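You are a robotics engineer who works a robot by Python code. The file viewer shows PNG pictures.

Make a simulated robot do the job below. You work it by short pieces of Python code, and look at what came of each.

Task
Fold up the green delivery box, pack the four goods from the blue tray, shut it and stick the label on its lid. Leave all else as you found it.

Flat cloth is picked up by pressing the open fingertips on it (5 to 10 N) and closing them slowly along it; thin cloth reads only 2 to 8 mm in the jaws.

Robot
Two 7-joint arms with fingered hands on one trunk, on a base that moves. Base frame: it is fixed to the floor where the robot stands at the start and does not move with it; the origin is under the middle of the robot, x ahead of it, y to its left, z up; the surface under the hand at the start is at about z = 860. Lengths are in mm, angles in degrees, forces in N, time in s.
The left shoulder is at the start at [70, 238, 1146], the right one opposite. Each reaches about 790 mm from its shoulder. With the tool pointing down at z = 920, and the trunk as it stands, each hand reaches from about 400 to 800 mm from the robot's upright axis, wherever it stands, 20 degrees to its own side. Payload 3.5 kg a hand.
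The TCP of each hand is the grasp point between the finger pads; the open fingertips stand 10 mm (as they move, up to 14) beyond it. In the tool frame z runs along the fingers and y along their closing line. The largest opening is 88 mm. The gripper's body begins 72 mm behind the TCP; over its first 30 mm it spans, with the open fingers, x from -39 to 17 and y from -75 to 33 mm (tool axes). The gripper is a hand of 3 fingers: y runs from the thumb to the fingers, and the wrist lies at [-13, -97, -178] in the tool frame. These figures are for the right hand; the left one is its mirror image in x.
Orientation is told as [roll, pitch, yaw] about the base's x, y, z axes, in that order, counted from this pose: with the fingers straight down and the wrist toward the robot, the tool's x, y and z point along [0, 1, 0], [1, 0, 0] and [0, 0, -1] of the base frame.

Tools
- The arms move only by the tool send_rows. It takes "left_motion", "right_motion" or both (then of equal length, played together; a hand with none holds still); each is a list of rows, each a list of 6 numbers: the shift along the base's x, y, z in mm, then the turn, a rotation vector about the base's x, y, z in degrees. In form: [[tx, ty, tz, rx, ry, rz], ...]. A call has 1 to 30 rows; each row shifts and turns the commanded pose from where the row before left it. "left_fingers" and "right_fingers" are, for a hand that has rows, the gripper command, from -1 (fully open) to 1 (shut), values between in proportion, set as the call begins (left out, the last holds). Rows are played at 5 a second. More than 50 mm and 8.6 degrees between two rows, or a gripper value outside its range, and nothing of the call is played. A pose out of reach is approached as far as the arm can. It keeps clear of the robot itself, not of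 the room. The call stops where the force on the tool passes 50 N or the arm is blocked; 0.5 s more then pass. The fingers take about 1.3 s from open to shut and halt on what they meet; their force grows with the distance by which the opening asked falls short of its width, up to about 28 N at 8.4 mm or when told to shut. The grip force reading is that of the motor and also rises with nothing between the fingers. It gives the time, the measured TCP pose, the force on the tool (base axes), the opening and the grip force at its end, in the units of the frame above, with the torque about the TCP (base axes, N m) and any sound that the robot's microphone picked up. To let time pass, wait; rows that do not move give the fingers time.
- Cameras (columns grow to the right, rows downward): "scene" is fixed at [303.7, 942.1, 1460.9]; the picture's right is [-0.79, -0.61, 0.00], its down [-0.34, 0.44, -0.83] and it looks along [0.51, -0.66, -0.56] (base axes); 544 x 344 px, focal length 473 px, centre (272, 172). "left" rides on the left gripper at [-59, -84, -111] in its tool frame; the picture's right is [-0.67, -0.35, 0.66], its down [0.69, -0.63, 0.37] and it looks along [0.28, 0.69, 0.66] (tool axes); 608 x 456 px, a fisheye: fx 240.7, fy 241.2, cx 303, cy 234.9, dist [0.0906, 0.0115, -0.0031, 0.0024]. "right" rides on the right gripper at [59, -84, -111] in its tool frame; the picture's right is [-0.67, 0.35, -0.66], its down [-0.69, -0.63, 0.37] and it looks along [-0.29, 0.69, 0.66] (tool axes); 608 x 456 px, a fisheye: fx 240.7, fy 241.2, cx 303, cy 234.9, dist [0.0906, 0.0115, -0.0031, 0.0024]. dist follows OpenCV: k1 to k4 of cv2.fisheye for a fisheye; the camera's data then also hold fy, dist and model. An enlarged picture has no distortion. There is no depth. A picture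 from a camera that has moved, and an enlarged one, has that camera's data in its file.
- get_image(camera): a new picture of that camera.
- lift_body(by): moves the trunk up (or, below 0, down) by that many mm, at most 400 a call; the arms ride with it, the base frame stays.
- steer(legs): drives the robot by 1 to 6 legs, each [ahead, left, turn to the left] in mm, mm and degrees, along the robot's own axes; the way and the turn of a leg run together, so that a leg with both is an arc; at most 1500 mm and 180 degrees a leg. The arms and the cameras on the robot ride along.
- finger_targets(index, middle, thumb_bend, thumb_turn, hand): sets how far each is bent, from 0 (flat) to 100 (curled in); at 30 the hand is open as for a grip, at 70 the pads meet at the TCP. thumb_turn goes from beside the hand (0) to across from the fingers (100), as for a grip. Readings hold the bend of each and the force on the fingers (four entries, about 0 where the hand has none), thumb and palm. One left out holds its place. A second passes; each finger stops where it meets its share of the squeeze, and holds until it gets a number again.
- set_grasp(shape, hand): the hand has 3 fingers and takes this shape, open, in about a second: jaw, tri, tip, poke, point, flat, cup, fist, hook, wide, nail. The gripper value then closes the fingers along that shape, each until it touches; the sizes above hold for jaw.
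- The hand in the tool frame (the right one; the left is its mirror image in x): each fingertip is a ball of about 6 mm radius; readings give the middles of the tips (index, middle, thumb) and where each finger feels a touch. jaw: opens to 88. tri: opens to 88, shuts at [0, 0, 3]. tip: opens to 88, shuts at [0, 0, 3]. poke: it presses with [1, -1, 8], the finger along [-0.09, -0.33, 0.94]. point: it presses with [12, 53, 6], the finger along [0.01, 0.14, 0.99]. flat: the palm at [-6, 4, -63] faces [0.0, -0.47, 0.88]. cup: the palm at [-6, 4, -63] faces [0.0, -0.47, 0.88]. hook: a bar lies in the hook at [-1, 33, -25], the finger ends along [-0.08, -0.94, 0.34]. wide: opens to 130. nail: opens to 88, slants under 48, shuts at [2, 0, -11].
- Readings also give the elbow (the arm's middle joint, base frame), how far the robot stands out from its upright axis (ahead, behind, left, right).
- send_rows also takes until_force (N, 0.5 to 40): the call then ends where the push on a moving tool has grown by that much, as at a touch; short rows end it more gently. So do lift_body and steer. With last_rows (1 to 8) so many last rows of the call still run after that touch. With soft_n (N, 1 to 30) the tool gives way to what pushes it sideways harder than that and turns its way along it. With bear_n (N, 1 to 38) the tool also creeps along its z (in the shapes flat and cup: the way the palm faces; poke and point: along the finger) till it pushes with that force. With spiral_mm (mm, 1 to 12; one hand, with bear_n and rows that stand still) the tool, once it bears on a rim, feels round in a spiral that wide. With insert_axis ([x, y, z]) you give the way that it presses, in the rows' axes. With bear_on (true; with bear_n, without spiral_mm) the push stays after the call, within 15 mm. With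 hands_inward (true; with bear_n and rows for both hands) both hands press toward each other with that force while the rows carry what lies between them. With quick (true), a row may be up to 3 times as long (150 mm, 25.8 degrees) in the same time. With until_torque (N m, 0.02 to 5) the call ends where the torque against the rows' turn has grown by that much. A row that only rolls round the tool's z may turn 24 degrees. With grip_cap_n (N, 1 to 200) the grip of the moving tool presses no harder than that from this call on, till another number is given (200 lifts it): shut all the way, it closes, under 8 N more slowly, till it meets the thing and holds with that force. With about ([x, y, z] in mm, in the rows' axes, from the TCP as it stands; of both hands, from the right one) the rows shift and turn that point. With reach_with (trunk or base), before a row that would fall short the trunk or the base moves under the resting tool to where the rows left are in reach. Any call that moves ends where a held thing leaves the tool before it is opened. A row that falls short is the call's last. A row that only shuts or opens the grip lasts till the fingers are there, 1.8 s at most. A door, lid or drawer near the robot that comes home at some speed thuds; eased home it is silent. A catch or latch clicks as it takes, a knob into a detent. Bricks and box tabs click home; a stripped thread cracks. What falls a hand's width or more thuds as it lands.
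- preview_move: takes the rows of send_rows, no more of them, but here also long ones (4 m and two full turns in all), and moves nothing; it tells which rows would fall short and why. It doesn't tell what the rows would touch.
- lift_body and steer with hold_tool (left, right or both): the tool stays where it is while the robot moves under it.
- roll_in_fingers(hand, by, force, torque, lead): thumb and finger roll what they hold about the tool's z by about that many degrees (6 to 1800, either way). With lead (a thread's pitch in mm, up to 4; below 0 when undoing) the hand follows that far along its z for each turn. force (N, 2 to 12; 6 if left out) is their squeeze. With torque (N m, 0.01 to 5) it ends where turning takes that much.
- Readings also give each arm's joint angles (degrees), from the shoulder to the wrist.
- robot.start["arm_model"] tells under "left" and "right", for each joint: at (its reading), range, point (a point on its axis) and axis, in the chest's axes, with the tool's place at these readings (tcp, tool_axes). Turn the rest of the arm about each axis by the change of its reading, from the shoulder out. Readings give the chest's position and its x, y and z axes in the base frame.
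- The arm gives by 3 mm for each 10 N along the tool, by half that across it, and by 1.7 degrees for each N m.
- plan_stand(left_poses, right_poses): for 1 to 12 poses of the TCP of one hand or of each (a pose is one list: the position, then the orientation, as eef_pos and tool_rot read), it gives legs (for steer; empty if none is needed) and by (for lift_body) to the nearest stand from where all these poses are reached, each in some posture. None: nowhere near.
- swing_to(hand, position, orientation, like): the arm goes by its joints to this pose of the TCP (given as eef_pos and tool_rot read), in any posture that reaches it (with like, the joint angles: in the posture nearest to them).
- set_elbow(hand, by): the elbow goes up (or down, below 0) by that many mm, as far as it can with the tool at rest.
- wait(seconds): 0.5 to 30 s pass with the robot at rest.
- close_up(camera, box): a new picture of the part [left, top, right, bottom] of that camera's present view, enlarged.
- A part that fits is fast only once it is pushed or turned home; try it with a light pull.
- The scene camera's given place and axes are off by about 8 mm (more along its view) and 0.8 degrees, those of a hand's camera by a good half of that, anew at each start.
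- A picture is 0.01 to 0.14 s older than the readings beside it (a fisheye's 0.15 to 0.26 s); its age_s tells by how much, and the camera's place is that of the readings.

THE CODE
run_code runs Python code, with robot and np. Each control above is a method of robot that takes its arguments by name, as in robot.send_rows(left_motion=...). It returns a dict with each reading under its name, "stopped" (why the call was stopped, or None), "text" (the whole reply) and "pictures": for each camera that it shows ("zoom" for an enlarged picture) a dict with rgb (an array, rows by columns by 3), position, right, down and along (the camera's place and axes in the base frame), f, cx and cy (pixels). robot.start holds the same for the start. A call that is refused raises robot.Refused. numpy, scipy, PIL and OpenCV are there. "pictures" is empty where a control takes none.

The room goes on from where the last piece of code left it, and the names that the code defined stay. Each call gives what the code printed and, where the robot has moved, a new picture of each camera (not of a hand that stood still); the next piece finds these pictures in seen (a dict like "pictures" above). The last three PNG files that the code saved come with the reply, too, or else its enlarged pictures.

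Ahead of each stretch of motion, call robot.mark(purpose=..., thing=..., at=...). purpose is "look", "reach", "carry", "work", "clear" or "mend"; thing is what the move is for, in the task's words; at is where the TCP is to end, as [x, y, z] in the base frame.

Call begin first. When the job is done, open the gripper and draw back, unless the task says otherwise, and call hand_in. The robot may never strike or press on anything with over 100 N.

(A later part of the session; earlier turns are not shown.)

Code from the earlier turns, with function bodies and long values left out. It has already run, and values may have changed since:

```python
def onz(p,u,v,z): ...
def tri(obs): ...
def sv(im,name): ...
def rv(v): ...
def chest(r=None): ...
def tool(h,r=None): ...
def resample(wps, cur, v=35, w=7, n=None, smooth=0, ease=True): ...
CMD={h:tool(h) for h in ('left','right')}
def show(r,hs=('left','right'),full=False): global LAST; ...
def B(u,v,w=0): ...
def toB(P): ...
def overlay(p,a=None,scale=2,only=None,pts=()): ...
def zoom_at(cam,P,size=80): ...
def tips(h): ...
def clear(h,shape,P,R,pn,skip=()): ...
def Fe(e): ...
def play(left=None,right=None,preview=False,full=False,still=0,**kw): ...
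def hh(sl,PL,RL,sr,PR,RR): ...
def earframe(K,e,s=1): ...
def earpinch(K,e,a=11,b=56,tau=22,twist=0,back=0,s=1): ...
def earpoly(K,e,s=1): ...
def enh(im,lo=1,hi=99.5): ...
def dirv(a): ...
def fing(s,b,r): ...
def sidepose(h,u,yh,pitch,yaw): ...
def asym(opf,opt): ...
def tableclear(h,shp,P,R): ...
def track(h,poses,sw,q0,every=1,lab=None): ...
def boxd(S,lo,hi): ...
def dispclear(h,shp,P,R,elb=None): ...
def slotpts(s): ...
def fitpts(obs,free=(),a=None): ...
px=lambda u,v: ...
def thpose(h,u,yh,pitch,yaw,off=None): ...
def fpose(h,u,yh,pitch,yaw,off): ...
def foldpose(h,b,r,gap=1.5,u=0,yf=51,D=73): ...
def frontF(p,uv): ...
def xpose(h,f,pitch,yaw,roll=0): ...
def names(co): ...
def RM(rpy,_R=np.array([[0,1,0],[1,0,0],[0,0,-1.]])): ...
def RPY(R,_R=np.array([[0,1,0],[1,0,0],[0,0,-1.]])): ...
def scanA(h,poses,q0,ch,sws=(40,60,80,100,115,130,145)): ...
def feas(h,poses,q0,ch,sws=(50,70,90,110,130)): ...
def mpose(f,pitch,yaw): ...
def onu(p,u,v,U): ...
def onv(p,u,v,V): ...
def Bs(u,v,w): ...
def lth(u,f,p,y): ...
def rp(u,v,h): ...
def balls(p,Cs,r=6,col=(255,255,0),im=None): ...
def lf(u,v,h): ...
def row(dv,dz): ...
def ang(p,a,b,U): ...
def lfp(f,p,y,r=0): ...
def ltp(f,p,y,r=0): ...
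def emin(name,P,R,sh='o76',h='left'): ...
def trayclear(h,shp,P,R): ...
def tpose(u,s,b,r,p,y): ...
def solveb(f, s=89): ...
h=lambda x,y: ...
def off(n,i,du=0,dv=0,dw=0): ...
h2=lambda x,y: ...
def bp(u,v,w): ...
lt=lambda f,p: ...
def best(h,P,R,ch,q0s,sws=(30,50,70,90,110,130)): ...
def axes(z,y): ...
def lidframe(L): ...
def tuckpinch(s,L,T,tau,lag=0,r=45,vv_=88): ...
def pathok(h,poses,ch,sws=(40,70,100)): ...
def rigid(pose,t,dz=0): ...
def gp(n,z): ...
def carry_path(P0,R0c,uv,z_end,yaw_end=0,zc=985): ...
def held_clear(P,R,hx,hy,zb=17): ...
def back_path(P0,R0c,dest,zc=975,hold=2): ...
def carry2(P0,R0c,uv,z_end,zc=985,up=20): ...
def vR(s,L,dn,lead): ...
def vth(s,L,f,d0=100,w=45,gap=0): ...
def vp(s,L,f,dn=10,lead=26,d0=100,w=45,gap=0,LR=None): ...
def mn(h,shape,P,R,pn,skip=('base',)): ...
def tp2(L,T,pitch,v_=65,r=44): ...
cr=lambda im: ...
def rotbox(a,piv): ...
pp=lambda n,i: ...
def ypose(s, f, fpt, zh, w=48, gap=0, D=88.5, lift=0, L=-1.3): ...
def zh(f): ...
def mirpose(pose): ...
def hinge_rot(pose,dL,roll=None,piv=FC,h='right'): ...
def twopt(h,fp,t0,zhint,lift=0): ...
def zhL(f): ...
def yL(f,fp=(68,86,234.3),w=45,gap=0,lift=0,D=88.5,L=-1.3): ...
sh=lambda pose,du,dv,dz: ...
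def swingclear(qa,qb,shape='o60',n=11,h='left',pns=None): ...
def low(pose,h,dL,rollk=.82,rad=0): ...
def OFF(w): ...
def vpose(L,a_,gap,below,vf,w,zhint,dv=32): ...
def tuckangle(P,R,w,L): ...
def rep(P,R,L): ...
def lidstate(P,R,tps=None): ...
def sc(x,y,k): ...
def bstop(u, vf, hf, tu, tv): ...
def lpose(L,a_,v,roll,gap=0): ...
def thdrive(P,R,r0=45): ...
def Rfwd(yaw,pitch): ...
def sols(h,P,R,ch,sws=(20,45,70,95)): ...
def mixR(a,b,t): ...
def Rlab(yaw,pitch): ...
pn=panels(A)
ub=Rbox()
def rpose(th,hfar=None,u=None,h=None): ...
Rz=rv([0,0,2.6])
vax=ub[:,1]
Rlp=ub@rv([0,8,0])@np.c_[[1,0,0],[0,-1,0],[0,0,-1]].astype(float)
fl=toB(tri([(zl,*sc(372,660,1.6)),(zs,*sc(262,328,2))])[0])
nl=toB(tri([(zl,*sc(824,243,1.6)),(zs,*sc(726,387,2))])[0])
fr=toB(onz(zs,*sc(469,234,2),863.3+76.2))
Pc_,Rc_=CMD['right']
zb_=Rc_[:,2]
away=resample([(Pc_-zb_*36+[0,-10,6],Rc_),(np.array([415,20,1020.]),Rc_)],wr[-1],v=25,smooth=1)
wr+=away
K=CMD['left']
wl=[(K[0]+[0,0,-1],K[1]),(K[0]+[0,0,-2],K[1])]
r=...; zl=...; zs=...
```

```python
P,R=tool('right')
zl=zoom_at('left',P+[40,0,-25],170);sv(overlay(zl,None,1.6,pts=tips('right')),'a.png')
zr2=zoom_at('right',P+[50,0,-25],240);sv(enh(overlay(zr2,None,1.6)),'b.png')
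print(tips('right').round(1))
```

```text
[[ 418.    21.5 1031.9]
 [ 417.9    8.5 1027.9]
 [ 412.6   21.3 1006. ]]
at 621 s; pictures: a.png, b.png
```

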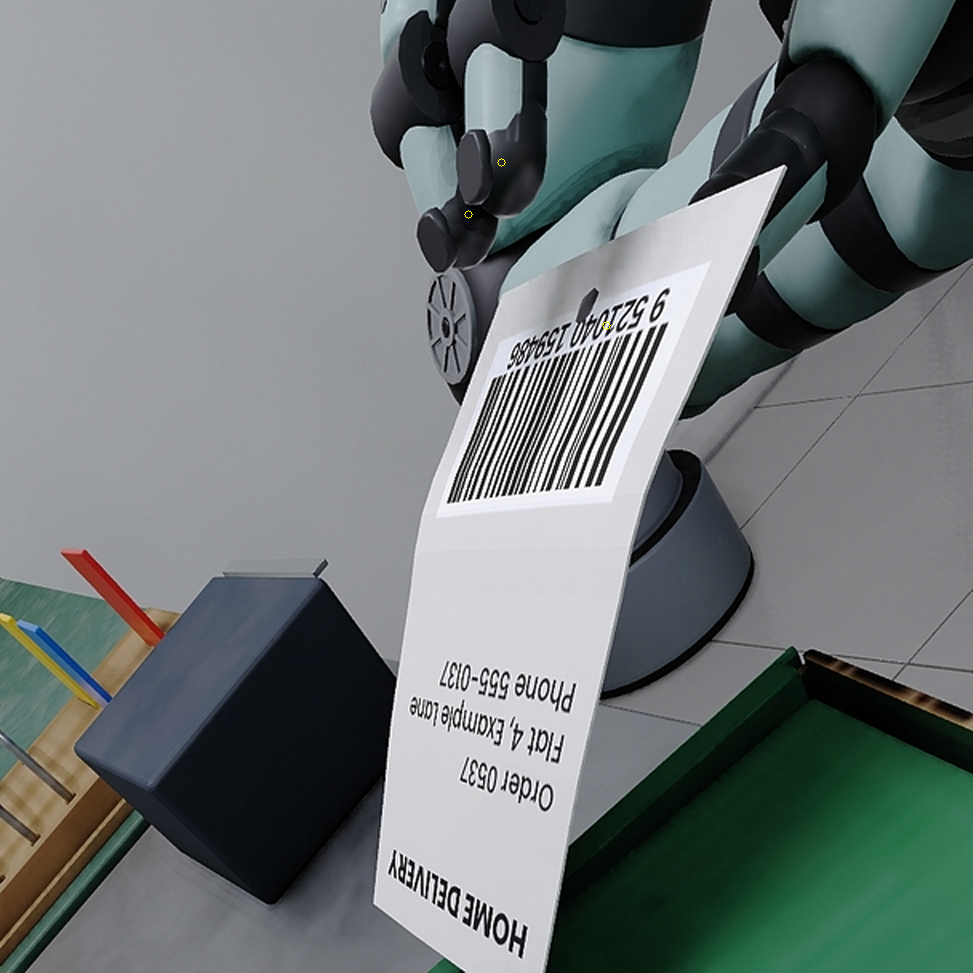

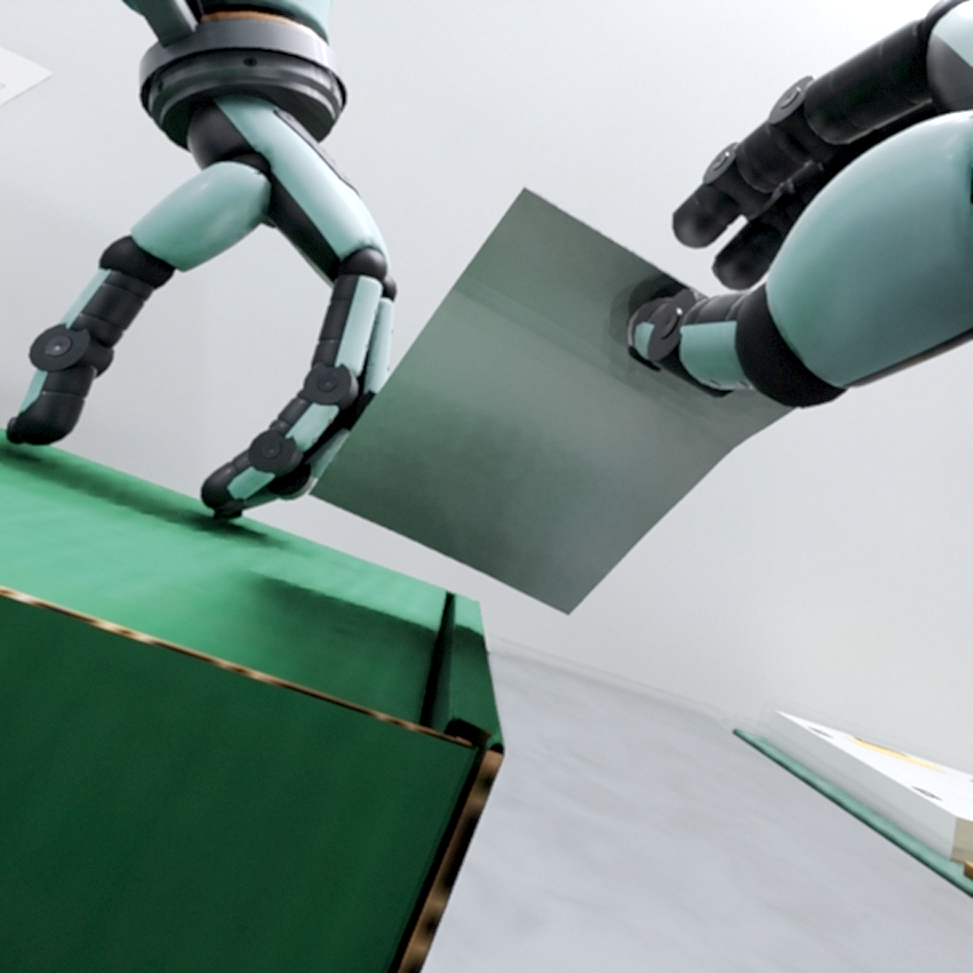

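```python
zl3=zoom_at('left',P+[70,0,-50],170);sv(overlay(zl3,None,1.6),'a.png')
nl,e1=tri([(zl,*sc(785,166,1.6)),(zr2,*sc(525,188,1.6))]);fr,e2=tri([(zl,*sc(374,902,1.6)),(zr2,*sc(569,614,1.6))]);fl,e3=tri([(zs,*sc(695,249,2)),(zr2,*sc(312,495,1.6))])
print(toB(nl).round(1),toB(fl).round(1),toB(fr).round(1),e1,e2,e3,np.linalg.norm(fl-fr),np.linalg.norm(fl-nl))
print('TCP',toB(P).round(1),'thumb',toB(tips('right')[2]).round(1))
ey=(fl-fr)/np.linalg.norm(fl-fr);print(ub.T@ey,ub.T@(fl-nl))
```

```text
[-86.7 -93.5 152. ] [  8.5 -73.6  89.9] [  18.5 -147.5   83.9] [0.1894090110662705, 0.1894090110662124] [0.4401895665799614, 0.4401895665800524] [0.2130306367626791, 0.21303063676279024] 74.81246291379348 115.43624966824498
TCP [ -72.5 -130.3  155.5] thumb [ -72.6 -127.7  142.7]
[-0.1  1.   0.1] [ 95.2  19.9 -62.2]
at 621 s; pictures: a.png
```

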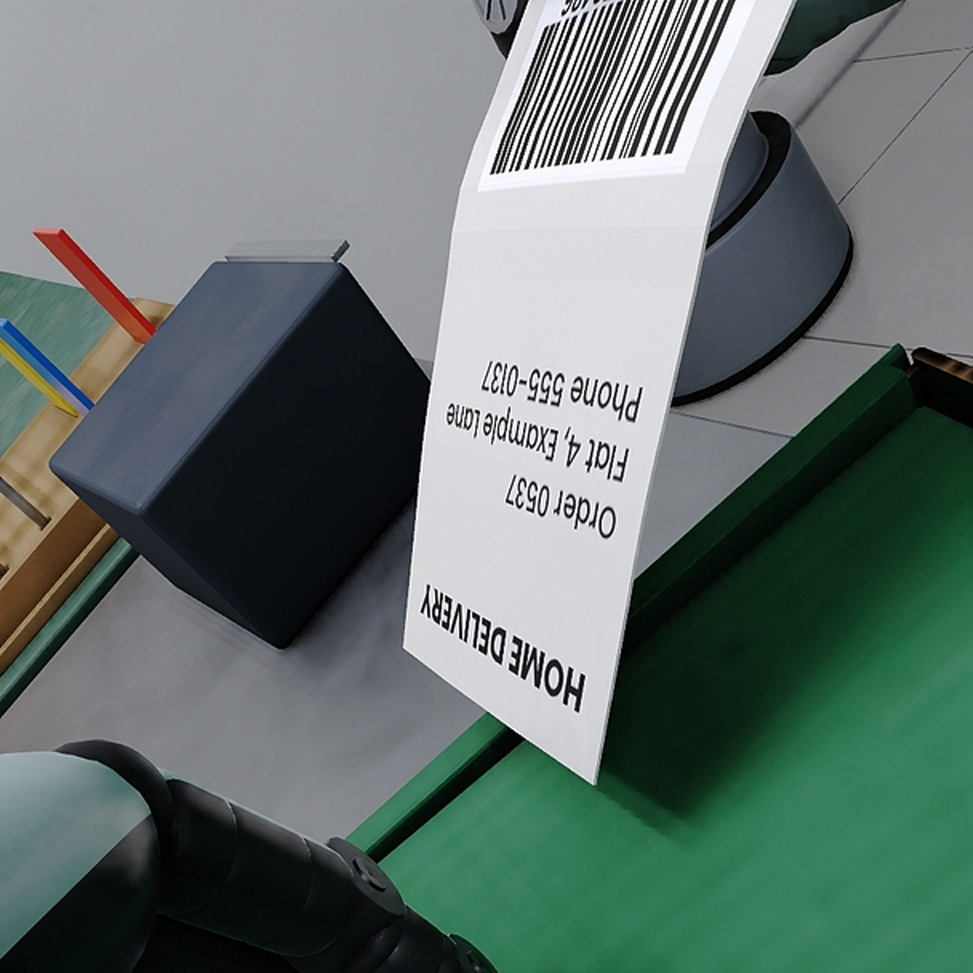

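```python
Pc_,Rc_=CMD['right']
R2=rv([0,0,-8.5])@rv(vax*-4)@Rc_
wr=[(Pc_+[0,0,1],Rc_),(Pc_+[0,1,2],Rc_),(Pc_+[1,3,2],Rc_)]
wr+=resample([(B(-55,-65,153),mixR(Rc_,R2,.65)),(B(-38,-21,141),R2)],wr[-1],v=20,smooth=1)
Rlp=ub@rv([0,-1,0])@np.c_[[1,0,0],[0,-1,0],[0,0,-1]].astype(float)
K=CMD['left'];wl=resample([(K[0]+[0,0,20],K[1]),(B(36,-20.5,135),Rlp)],K,n=6,smooth=1)
print(len(wr),hh('o40',*wl[-1],'o0',*wr[-1]),hh('o40',B(36,-20.5,82),Rlp,'o0',B(-42,-22,110),rv(vax*4)@R2))
r=play(left=wl,right=wr+[(B(-42,-22,110),rv(vax*4)@R2)],preview=True)
if 'every row is in reach' in r['text']:
    robot.mark(purpose='mend',thing='label',at=wr[-1][0].round().tolist())
    r=play(left=wl,right=wr,right_fingers=1,full=True)
    P,R=tool('right');print(toB(P).round(1))
    zl=zoom_at('left',B(10,-20,100),280);sv(overlay(zl,None,1.6,pts=[B(57.5,17.2,75.7),B(57.5,-58.8,75.7)]),'a.png')
    zr2=zoom_at('right',P+[50,0,-15],240);sv(enh(overlay(zr2,None,1.6)),'b.png')
    zs=zoom_at('scene',B(10,-20,95),120);sv(overlay(zs,None,2,pts=[B(57.5,17.2,75.7),B(57.5,-58.8,75.7)]),'c.png')
```

```text
10 54 55
11 rows: every row is in reach
left fingertips at the last pose, as now bent (base frame): [[533.0, 76.0, 995.0], [546.0, 73.0, 995.0], [549.0, 125.0, 996.0]]
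right fingertips at the last pose, as now bent (base frame): [[471.0, 118.0, 984.0], [470.0, 105.0, 980.0], [466.0, 119.0, 957.0]]
t 623.7 stopped None
  left [544.1, 101.3, 997.9] [1.0, -0.2, -103.1] F [0.2, 0.2, 1.4] w 38.5 gf 0.0 ff [0.1, 0.0, 0.0, 0.1, 0.0, 0.1] touch None
     q [111.2, 38.8, -98.4, 80.7, -51.6, 58.1, 104.0] elbow [404.6, 414.9, 1247.1] wide bend [53.0, 53.0, 52.0, 100.0] tips [[-5.0, 24.8, 3.5], [9.4, 24.5, 3.1], [-0.2, -26.6, 2.3]]
  right [469.4, 115.9, 1001.7] [59.3, -76.8, -62.0] F [0.8, 0.3, 0.2] w 0.0 gf 11.7 ff [6.1, 3.2, 0.0, 0.0, 8.9, 0.1] touch [[5.6, -2.7, 2.2], [-9.3, -4.6, 2.1], [0.0, -4.0, 2.8]]
     q [36.1, 18.2, -71.6, 115.7, 55.0, 111.2, -129.1] elbow [261.5, -154.1, 885.7] wide bend [72.0, 72.0, 67.0, 100.0] tips [[3.8, 1.3, 2.3], [-10.2, -0.9, 3.0], [0.7, -7.9, 1.7]]
   ['stops so far: 2, the hardest at 53 N']
   base [45.0, 130.7, 0.3] chest [61.6, 133.1, 1147.6] [-224.0, 231.0]
[-39.1 -22.6 138.4]
at 624 s; pictures: scene, right, left, a.png, b.png, c.png
```

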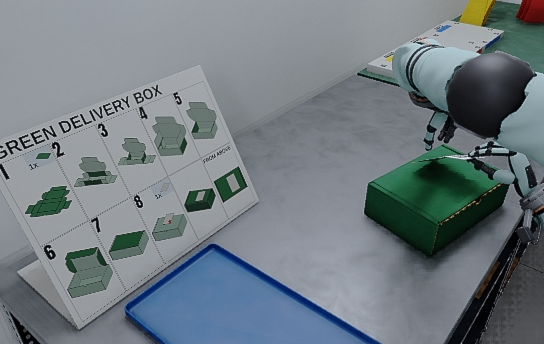

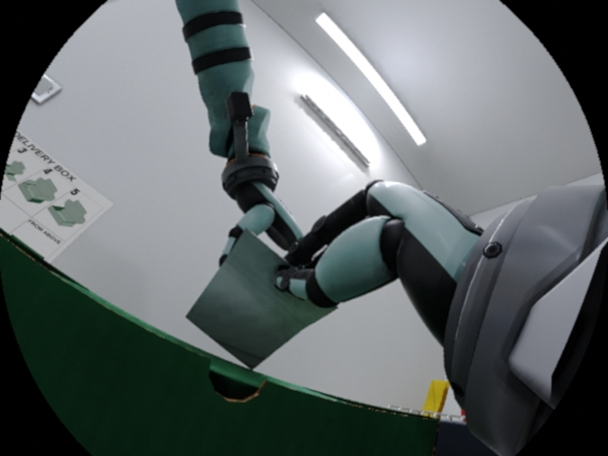

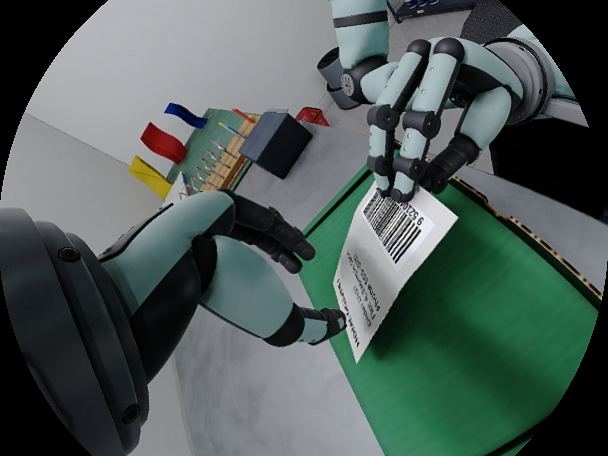

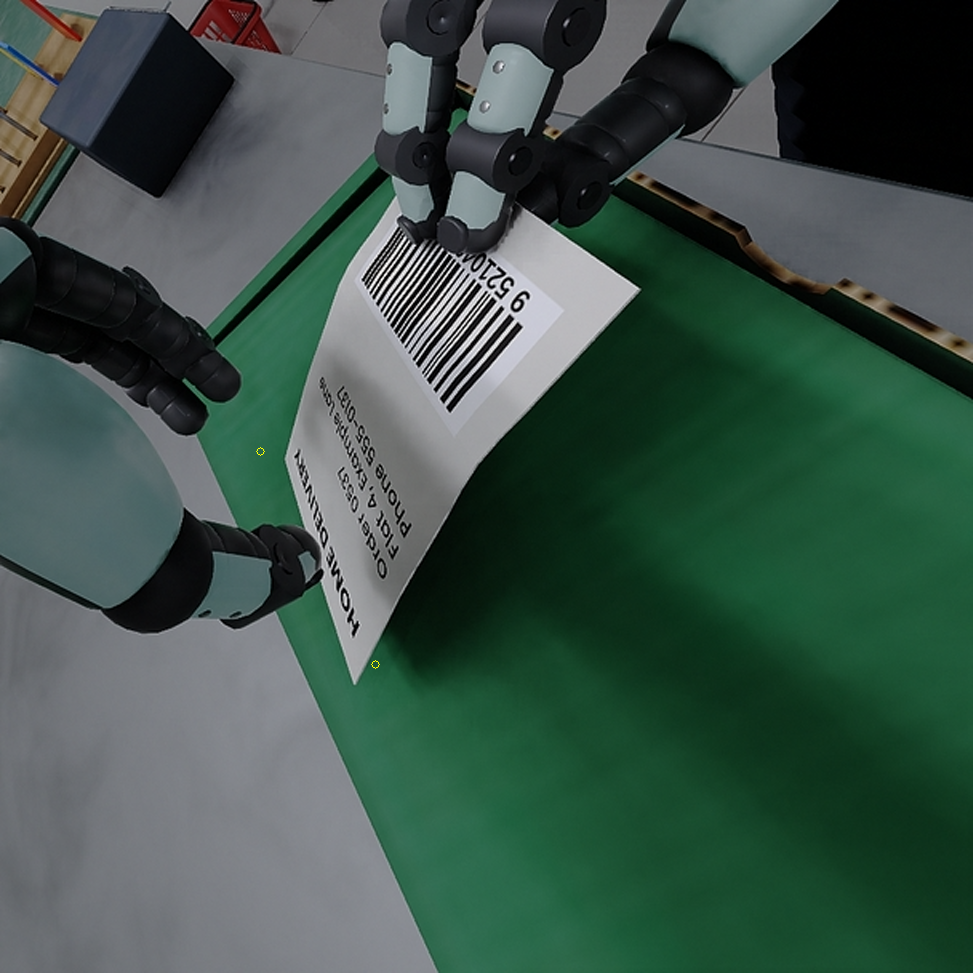

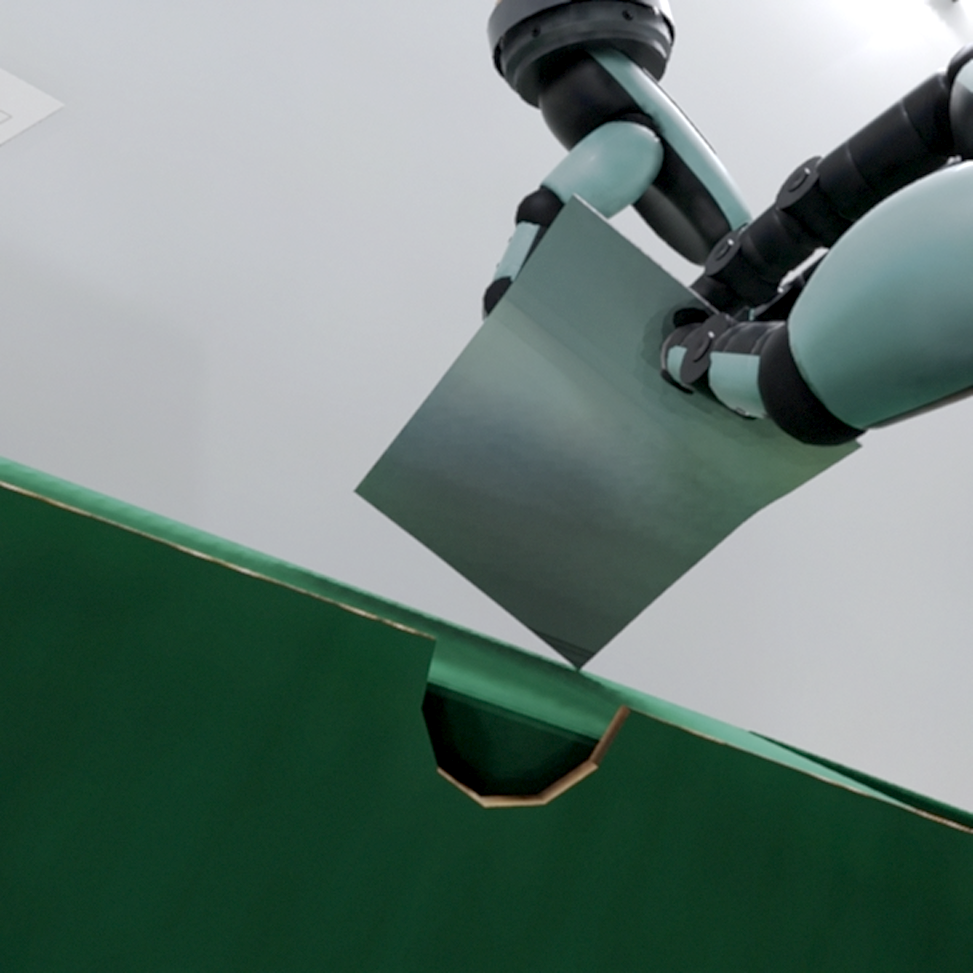

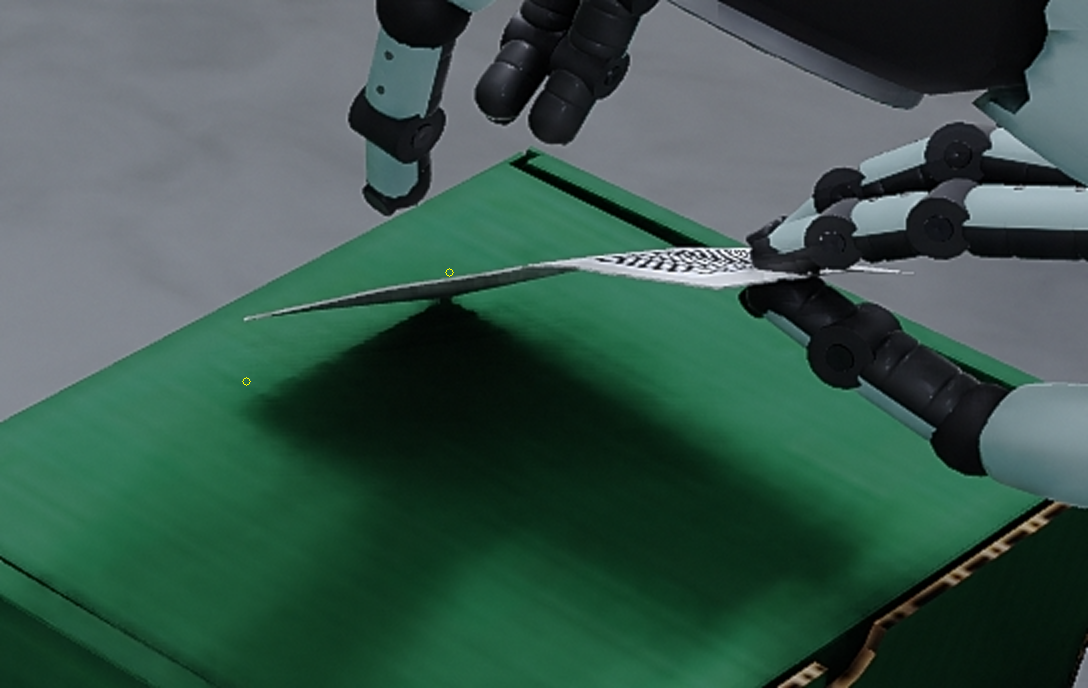

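```python
nl,e1=tri([(zl,*sc(640,290,1.6)),(zr2,*sc(574,194,1.6))]);fl,e2=tri([(zl,*sc(355,684,1.6)),(zr2,*sc(355,491,1.6)),(zs,*sc(244,319,2))]);fr,e3=tri([(zl,*sc(286,460,1.6)),(zr2,*sc(579,669,1.6))]);nr,e4=tri([(zs,*sc(910,273,2)),(zr2,*sc(861,445,1.6))])
print([toB(x).round(1).tolist() for x in (nl,nr,fl,fr)],e1,e2,e3,e4,np.linalg.norm(fl-fr),np.linalg.norm(nl-nr))
ey=(fl-fr)/np.linalg.norm(fl-fr)+(nl-nr)/np.linalg.norm(nl-nr);ey/=np.linalg.norm(ey);print(ub.T@ey)
ch_=(fl+fr-nl-nr)/2;print(ub.T@ch_,np.linalg.norm(ch_),ch_@ey)
ex=ch_-ey*(ch_@ey);ex/=np.linalg.norm(ex);Rl=np.c_[ex,ey,np.cross(ex,ey)]
RT=Rl.T@R;FE=Rl.T@((fl+fr)/2-P);print('far edge in chord frame',FE.round(1),'near',(Rl.T@((nl+nr)/2-P)).round(1),'chord pitch',np.degrees(np.arcsin(-ex[2])))
for th in (18,22,26,30):
    P_,R_=rpose(th,76);print(th,toB(P_).round(1),RPY(R_),(ub.T@R_).round(2).tolist(),clear('right','o0',P_,R_,pn)['th'])
    for x in sols('right',P_,R_,chest(),sws=(35,55))[:4]: print('    ',x)
```

```text
[[-43.3, 14.4, 146.5], [-46.3, -58.8, 126.4], [57.6, 21.9, 93.5], [51.1, -50.9, 74.0]] [0.4438728101137891, 0.44387281011385205] [1.0183366742770414, 0.6981382014652625, 0.8844687239150482] [0.47791821756050185, 0.4779182175606075] [0.49555626305520667, 0.49555626305514466] 75.69051787495442 75.94833713642176
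[0.1 1.  0.3]
[ 99.1   7.7 -52.7] 112.50564182103287 -0.12387909362007783
far edge in chord frame [108.5  -0.6  -4.4] near [-4.  -0.5 -4.4] chord pitch 27.9091613021162
18 [-44.3 -19.2 113.7] [-93.7 -84.1  93. ] [[-0.22, -0.03, 0.98], [0.97, 0.1, 0.22], [-0.1, 0.99, 0.01]] ('F', 3)
     (23, [18, 16, -59, 111, 50, 74, -111], 33, [172, -162, 854])
     (35, [27, 21, -67, 111, -77, -87, 112], 33, [216, -178, 871])
     (35, [27, 21, -67, 111, 53, 87, -119], 33, [216, -178, 871])
     (55, [42, 26, -81, 111, 53, 110, -131], 33, [287, -185, 913])
22 [-41.4 -19.2 120.7] [-55.  -83.9  54.4] [[-0.22, 0.04, 0.97], [0.97, 0.1, 0.22], [-0.09, 0.99, -0.06]] ('F', 12)
     (14, [13, 12, -54, 114, 54, 64, -110], 30, [143, -144, 846])
     (35, [27, 21, -67, 115, -71, -87, 108], 29, [220, -178, 873])
     (35, [27, 21, -67, 115, 59, 87, -123], 29, [220, -178, 873])
     (26, [21, 18, -60, 115, 57, 76, -118], 29, [185, -166, 858])
26 [-38.1 -19.2 127.5] [-29.1 -81.5  28.7] [[-0.23, 0.11, 0.97], [0.97, 0.1, 0.22], [-0.07, 0.99, -0.13]] ('F', 21)
     (35, [28, 21, -66, 118, -64, -87, 104], 26, [225, -177, 875])
     (35, [28, 21, -66, 118, 64, 87, -127], 26, [225, -177, 875])
     (55, [44, 26, -80, 118, -45, -112, 116], 26, [296, -186, 920])
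     (55, [44, 26, -80, 118, 62, 112, -137], 26, [298, -186, 921])
30 [-34.2 -19.2 134. ] [-15.8 -78.2  15.7] [[-0.23, 0.18, 0.96], [0.97, 0.1, 0.22], [-0.06, 0.98, -0.2]] ('F', 31)
     (35, [29, 21, -65, 121, -58, -89, 100], 23, [231, -175, 877])
     (35, [29, 21, -65, 121, 70, 89, -132], 23, [231, -174, 877])
     (55, [45, 26, -78, 121, -39, -113, 115], 23, [303, -185, 926])
     (55, [45, 26, -78, 121, 67, 113, -140], 23, [303, -185, 926])
at 624 s; pictures: none, as the robot has not moved
```

```python
Pt,Rt=rpose(28,82.5);Pt=Pt+ub@[0,-1,0]
off=CMD['right'][0]-P;print(off.round(1),toB(Pt).round(1))
Pc_,Rc_=CMD['right']
wr=[(Pc_+(Pt+off*.5-Pc_)*k**2+[0,0,2*np.sin(np.pi*k)],mixR(Rc_,Rt,k)) for k in (.2,.5,.8,1)]
robot.mark(purpose='mend',thing='label',at=Pt.round().tolist())
r=play(right=wr,full=True)
P,R=tool('right');print(toB(P).round(1))
zl=zoom_at('left',B(10,-20,100),280);sv(overlay(zl,None,1.6,pts=[B(57.5,17.2,75.7),B(57.5,-58.8,75.7)]),'a.png')
zr2=zoom_at('right',P+[50,0,-15],240);sv(enh(overlay(zr2,None,1.6)),'b.png')
zs=zoom_at('scene',B(10,-20,95),120);sv(overlay(zs,None,2,pts=[B(57.5,17.2,75.7),B(57.5,-58.8,75.7)]),'c.png')
```

```text
[1.5 1.3 2.6] [-36.2 -20.2 137.3]
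t 624.9 stopped None
  right [473.8, 117.4, 1000.5] [-19.6, -79.5, 19.7] F [0.8, -0.9, 0.3] w 0.0 gf 11.7 ff [6.6, 3.6, 0.0, 0.1, 9.5, 0.0] touch [[4.6, -2.9, 2.4], [-9.9, -5.6, 2.2], [-0.4, -3.7, 2.1]]
     q [39.6, 25.0, -74.0, 121.9, 67.0, 104.0, -137.3] elbow [280.0, -187.8, 905.0] wide bend [72.0, 72.0, 68.0, 100.0] tips [[3.8, 1.3, 2.3], [-10.2, -0.9, 3.0], [-0.3, -7.9, 2.1]]
   ['stops so far: 2, the hardest at 53 N']
   base [45.0, 130.7, 0.3] chest [61.8, 133.0, 1147.7] [-224.0, 231.0]
[-35.2 -20.1 137.2]
at 625 s; pictures: scene, right, a.png, b.png, c.png
```

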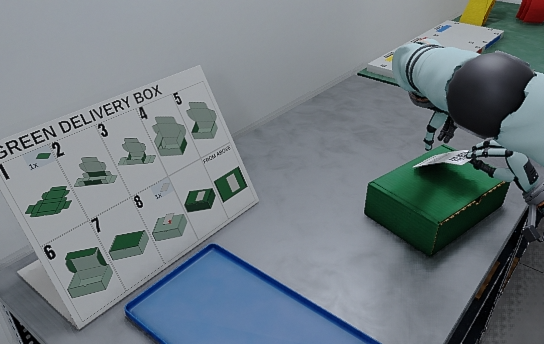

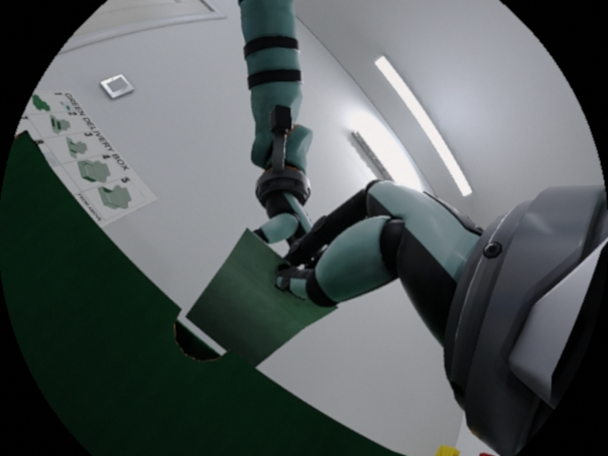

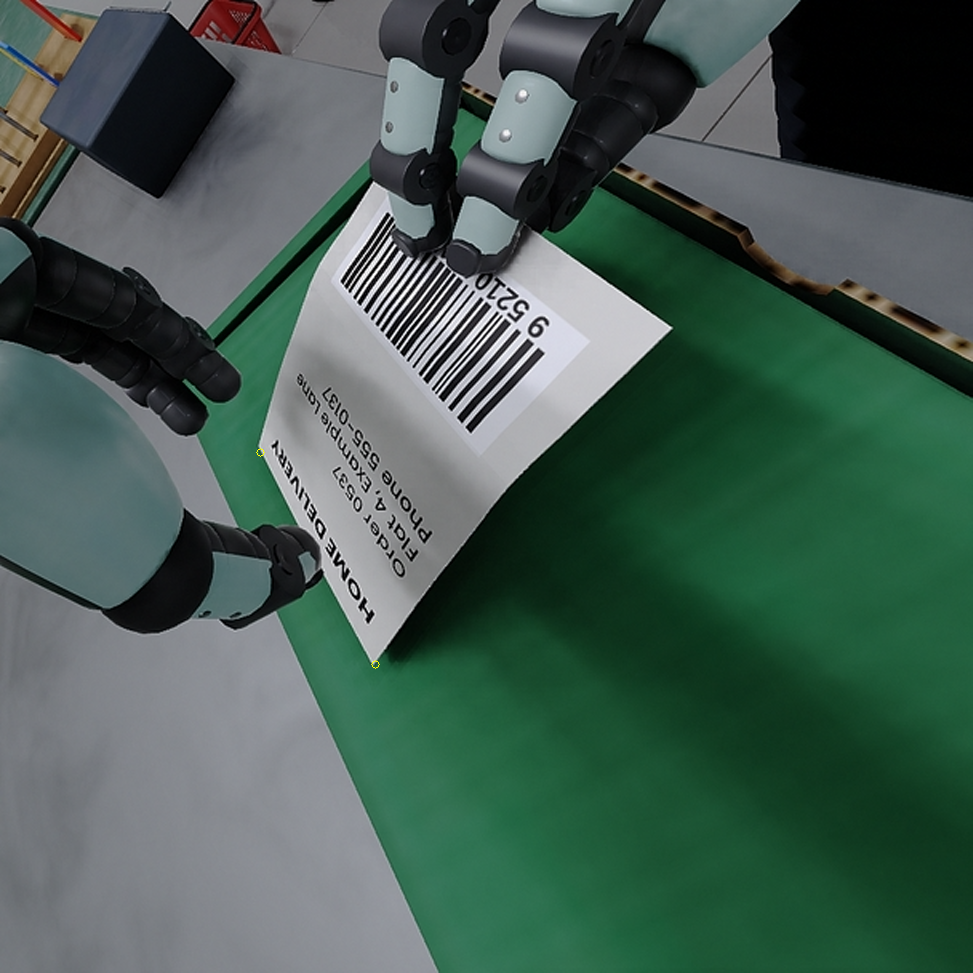

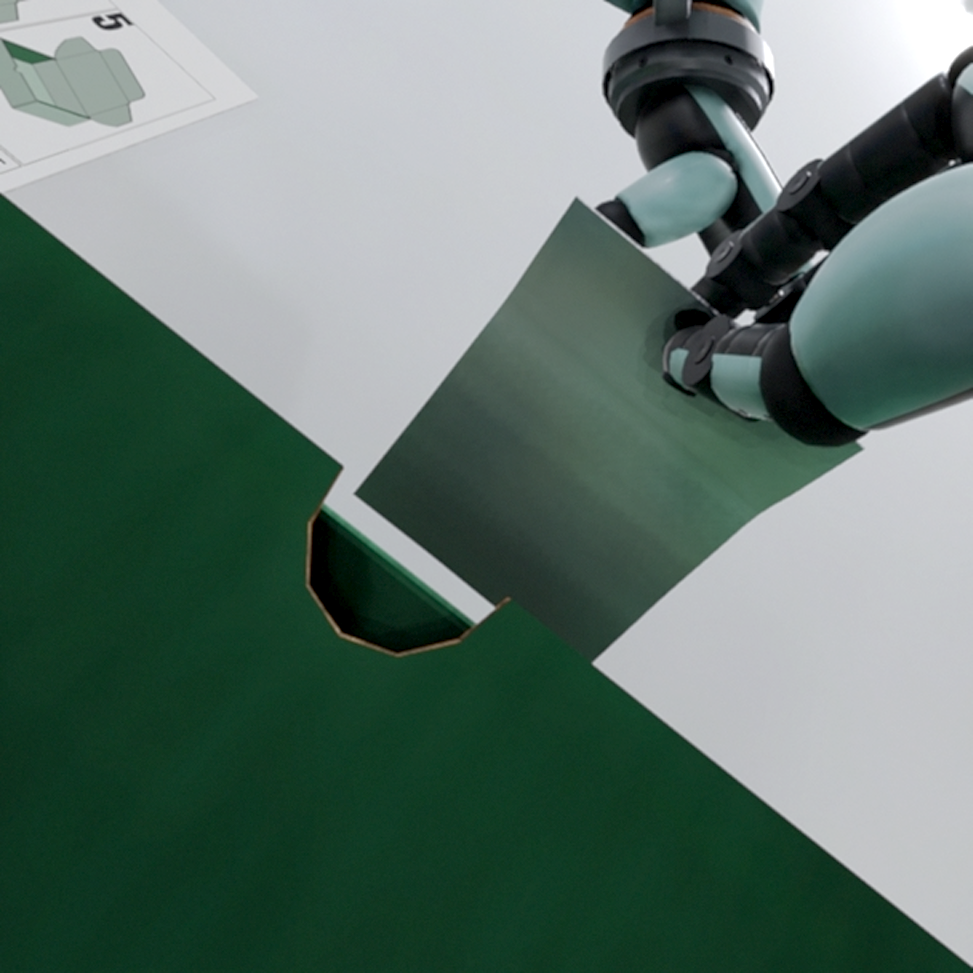

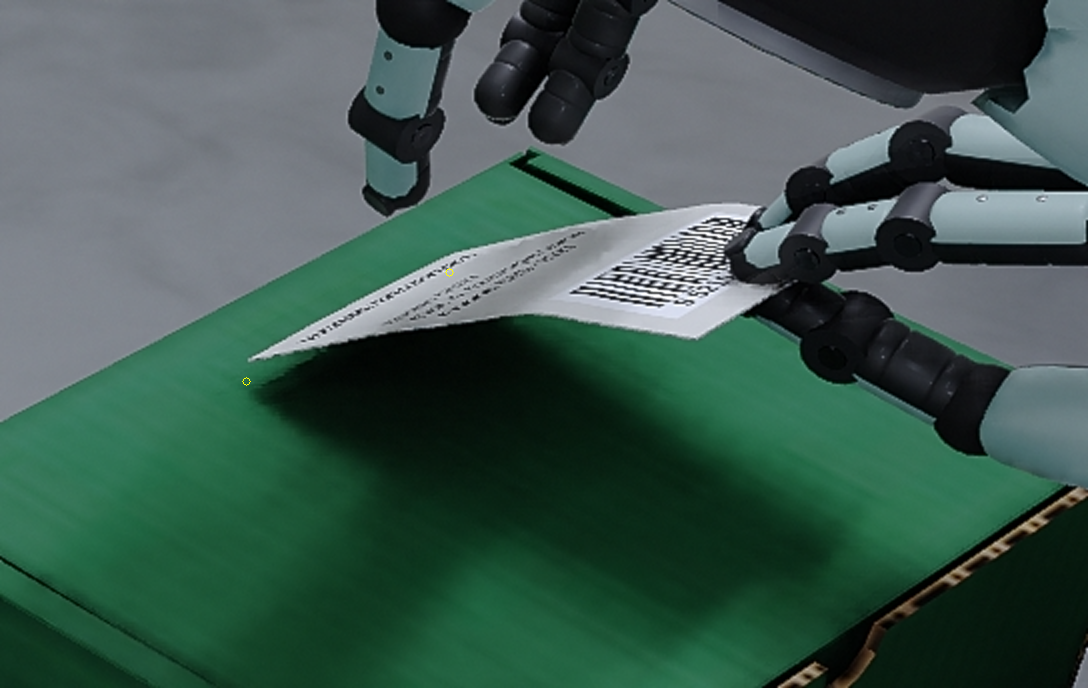

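```python
fl=toB(tri([(zl,*sc(374,664,1.6)),(zr2,*sc(355,493,1.6)),(zs,*sc(248,359,2))])[0]);nl=toB(tri([(zl,*sc(673,327,1.6)),(zr2,*sc(577,197,1.6)),(zs,*sc(696,338,2))])[0]);fr=toB(tri([(zl,*sc(258,447,1.6)),(zs,*sc(450,253,2))])[0])
print(fl.round(1),fr.round(1),nl.round(1))
du,dv_=np.clip([57.5-(fl[0]+fr[0])/2,-20.8-(fl[1]+fr[1])/2],-3,3);print(du,dv_)
Pc_,Rc_=CMD['right']
wr=[(Pc_+ub@[du*k+a_,dv_*k,b_],rv(vax*t)@Rc_) for k,a_,b_,t in ((.6,0,-2,0),(1,0,-5.5,0),(1,-1,-10,1),(1,-2.5,-15,2.5),(1,-3.7,-20,4),(1,-4.3,-23.5,5),(1,-4.3,-25,5.5))]
print([clear('right','o0',*x,pn)['th'] for x in wr[-2:]])
wl=resample([(B(36,-20.5,96),Rlp)],CMD['left'],n=7)
robot.mark(purpose='carry',thing='label',at=wr[-1][0].round().tolist())
r=play(left=wl,right=wr)
print(toB(tool('right')[0]).round(1),toB(tool('left')[0]).round(1))
robot.mark(purpose='work',thing='label',at=B(36,-20.5,84).round().tolist())
r=play(left=[CMD['left']],still=7,bear_n=10,bear_on=True,full=True);show(r,('right',))
print([toB(x).round(1) for x in tips('left')])
zl=zoom_at('left',B(15,-20,85),300);sv(overlay(zl,None,1.6,pts=[B(57.5,17.2,75.7),B(57.5,-58.8,75.7)]),'a.png')
zs=zoom_at('scene',B(10,-20,85),120);sv(overlay(zs,None,2,pts=[B(57.5,17.2,75.7),B(57.5,-58.8,75.7)]),'c.png')
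```

```text
[55.9 18.6 82.9] [ 55.5 -55.9  82.6] [-42.4  18.7 138.4]
1.8175985335432614 -2.1666041238089626
[('F', 16), ('F', 15)]
t 626.7 stopped None
  left [543.2, 99.6, 959.4] [1.0, -0.2, -103.1] F [-0.2, 0.3, 0.6] w 38.5 gf 0.0 ff [0.0, 0.1, 0.0, 0.1, 0.1, 0.1] touch None
  right [469.5, 116.4, 975.8] [-8.6, -74.4, 8.8] F [-0.2, 0.1, 0.5] w 0.0 gf 12.0 ff [7.1, 4.7, 0.0, 0.0, 9.9, 0.0] touch [[2.0, -2.8, 2.2], [-7.2, -3.5, 2.7], [-1.2, -4.5, 1.8]]
   ['stops so far: 2, the hardest at 53 N']
[-39.2 -22.1 112.5] [ 36.4 -21.5  96.1]
t 628.8 stopped None
  left [544.5, 99.4, 947.6] [1.2, -0.2, -102.9] F [1.3, -0.2, 10.9] w 38.9 gf 0.0 ff [0.4, 1.6, 0.0, 0.0, 8.6, 0.1] touch [[-8.0, 26.2, 10.1], [9.6, 23.6, 10.5], [-2.9, -29.7, 10.4]]
     q [106.2, 36.4, -99.7, 79.8, -52.5, 53.3, 103.4] elbow [412.8, 413.4, 1218.6] wide bend [53.0, 53.0, 52.0, 100.0] tips [[-5.7, 25.5, 3.5], [9.4, 24.5, 3.1], [-0.2, -26.6, 2.3]]
   ['stops so far: 2, the hardest at 53 N']
   base [45.0, 130.7, 0.3] chest [60.5, 132.6, 1147.0] [-224.0, 231.0]
t 628.8 stopped None
  right [469.3, 116.4, 975.9] [-8.2, -74.4, 8.4] F [1.1, 0.1, 0.0] w 0.0 gf 11.7 ff [5.0, 3.4, 0.1, 0.1, 9.2, 0.0] touch [[6.3, -2.9, 2.1], [-8.6, -5.0, 2.0], [-0.2, -4.1, 1.6]]
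   ['stops so far: 2, the hardest at 53 N']
[array([ 32.3, -46.9,  80.8]), array([ 47.4, -45.8,  81.5]), array([37.4,  5.2, 81.9])]
at 629 s; pictures: scene, right, left, a.png, c.png
```

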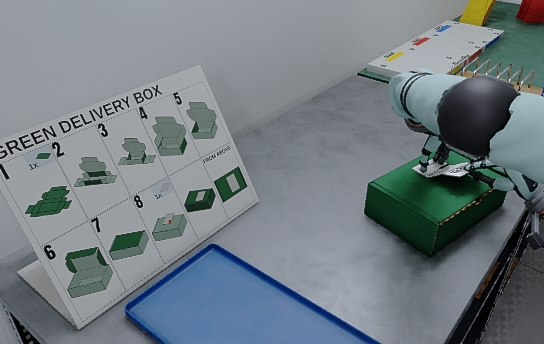

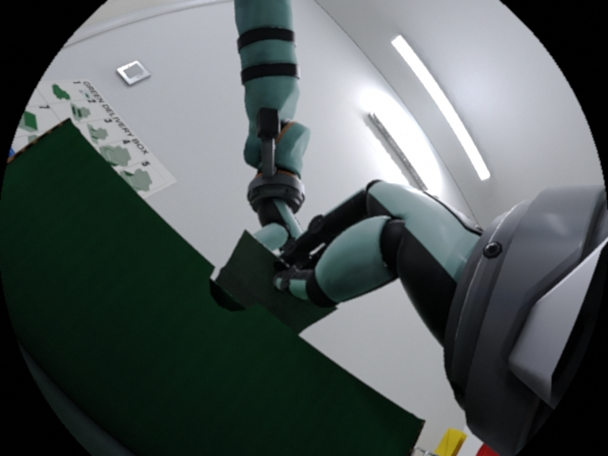

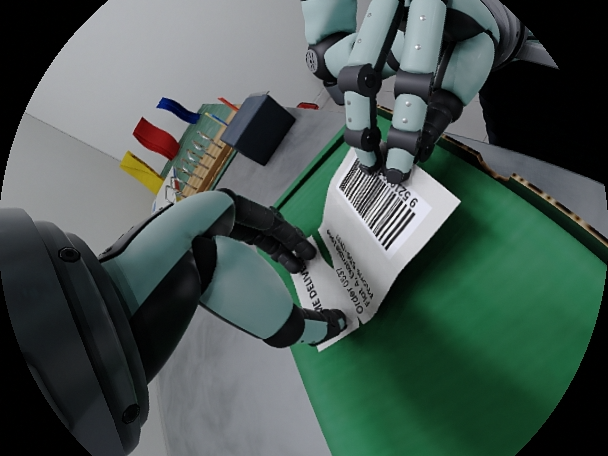

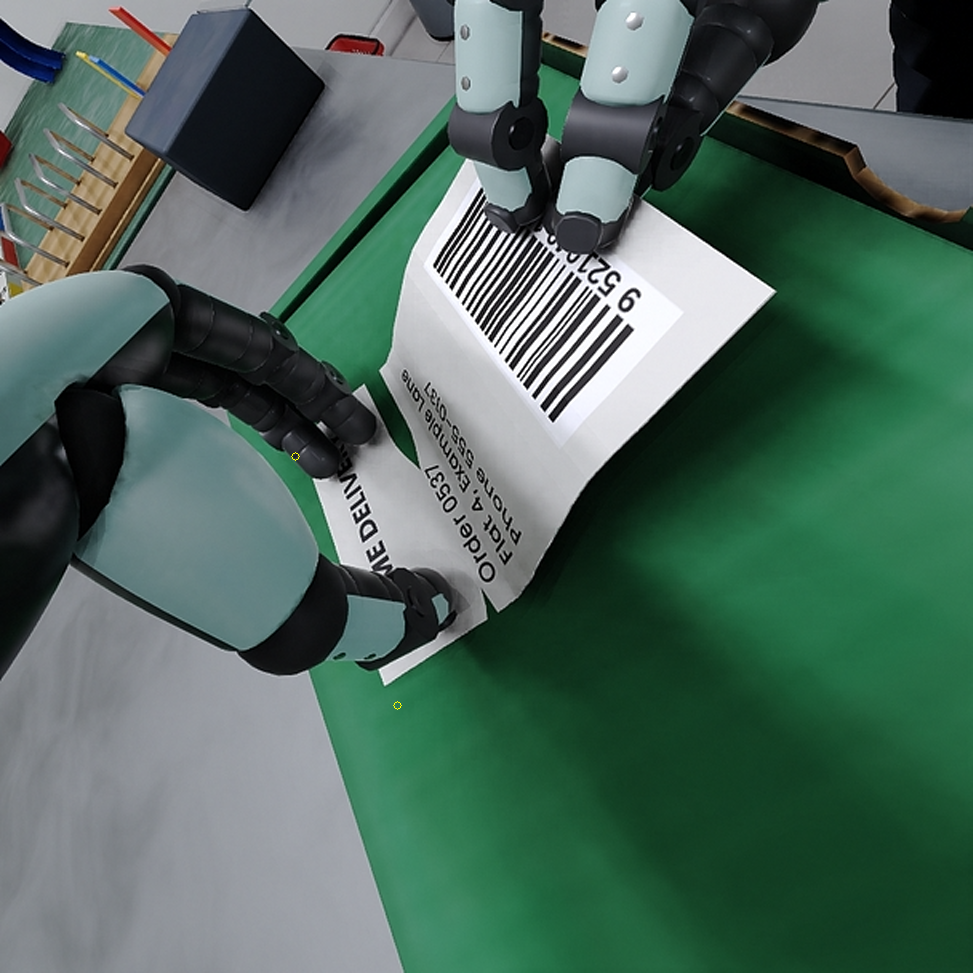

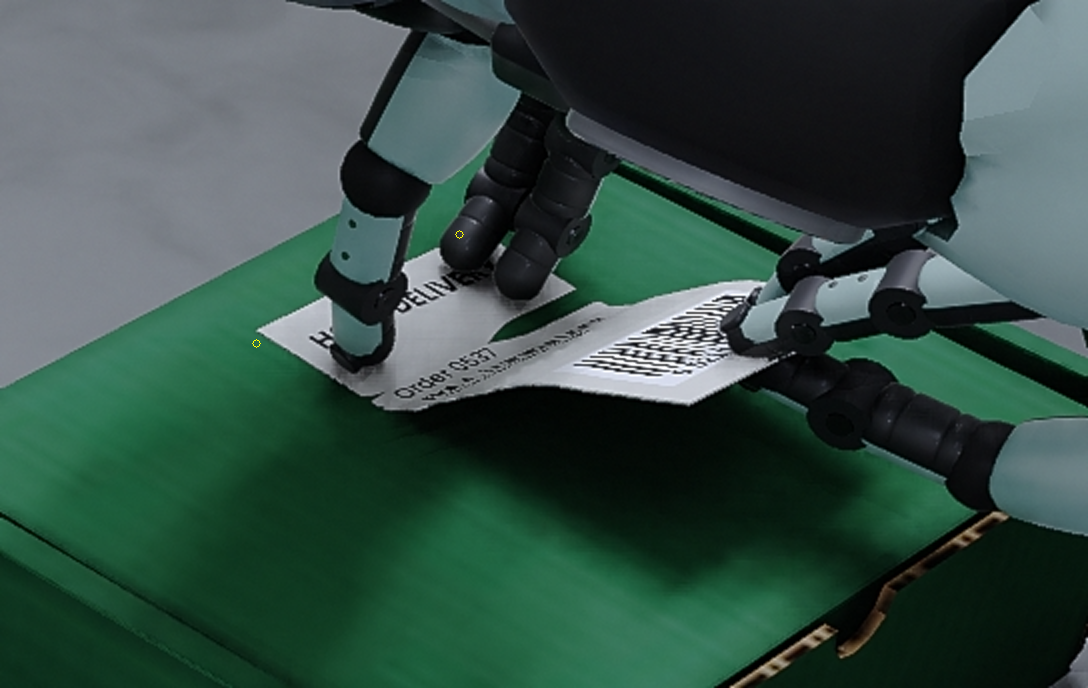

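```python
za=zoom_at('left',B(24,-20,76),120);sv(overlay(za,None,1.6),'a.png')
zb2=zoom_at('scene',B(24,-20,76),70);sv(overlay(zb2,None,2),'b.png')
for nm,(x,y),(x1,y1) in (('farleft',(385,684),(258,330)),('left gap a',(487,619),(358,394)),('left gap b',(499,612),(373,406)),('right gap a',(365,385),(576,289)),('right gap b',(381,372),(597,302)),('near left',(776,292),(692,404))):
    X,e=tri([(zl,*sc(x,y,1.6)),(zs,*sc(x1,y1,2))]);print(nm,toB(X).round(1),np.round(e,1))
```

```text
farleft [60.4 11.5 74.6] [1.1 1.1]
left gap a [30.6 14.3 74.2] [1.3 1.3]
left gap b [27.2 14.1 73.2] [0.7 0.7]
right gap a [ 24.7 -56.5  77.9] [0.3 0.3]
right gap b [ 18.5 -55.5  78. ] [0.3 0.3]
near left [-43.8  18.2 113.3] [0.3 0.3]
at 629 s; pictures: a.png, b.png
```

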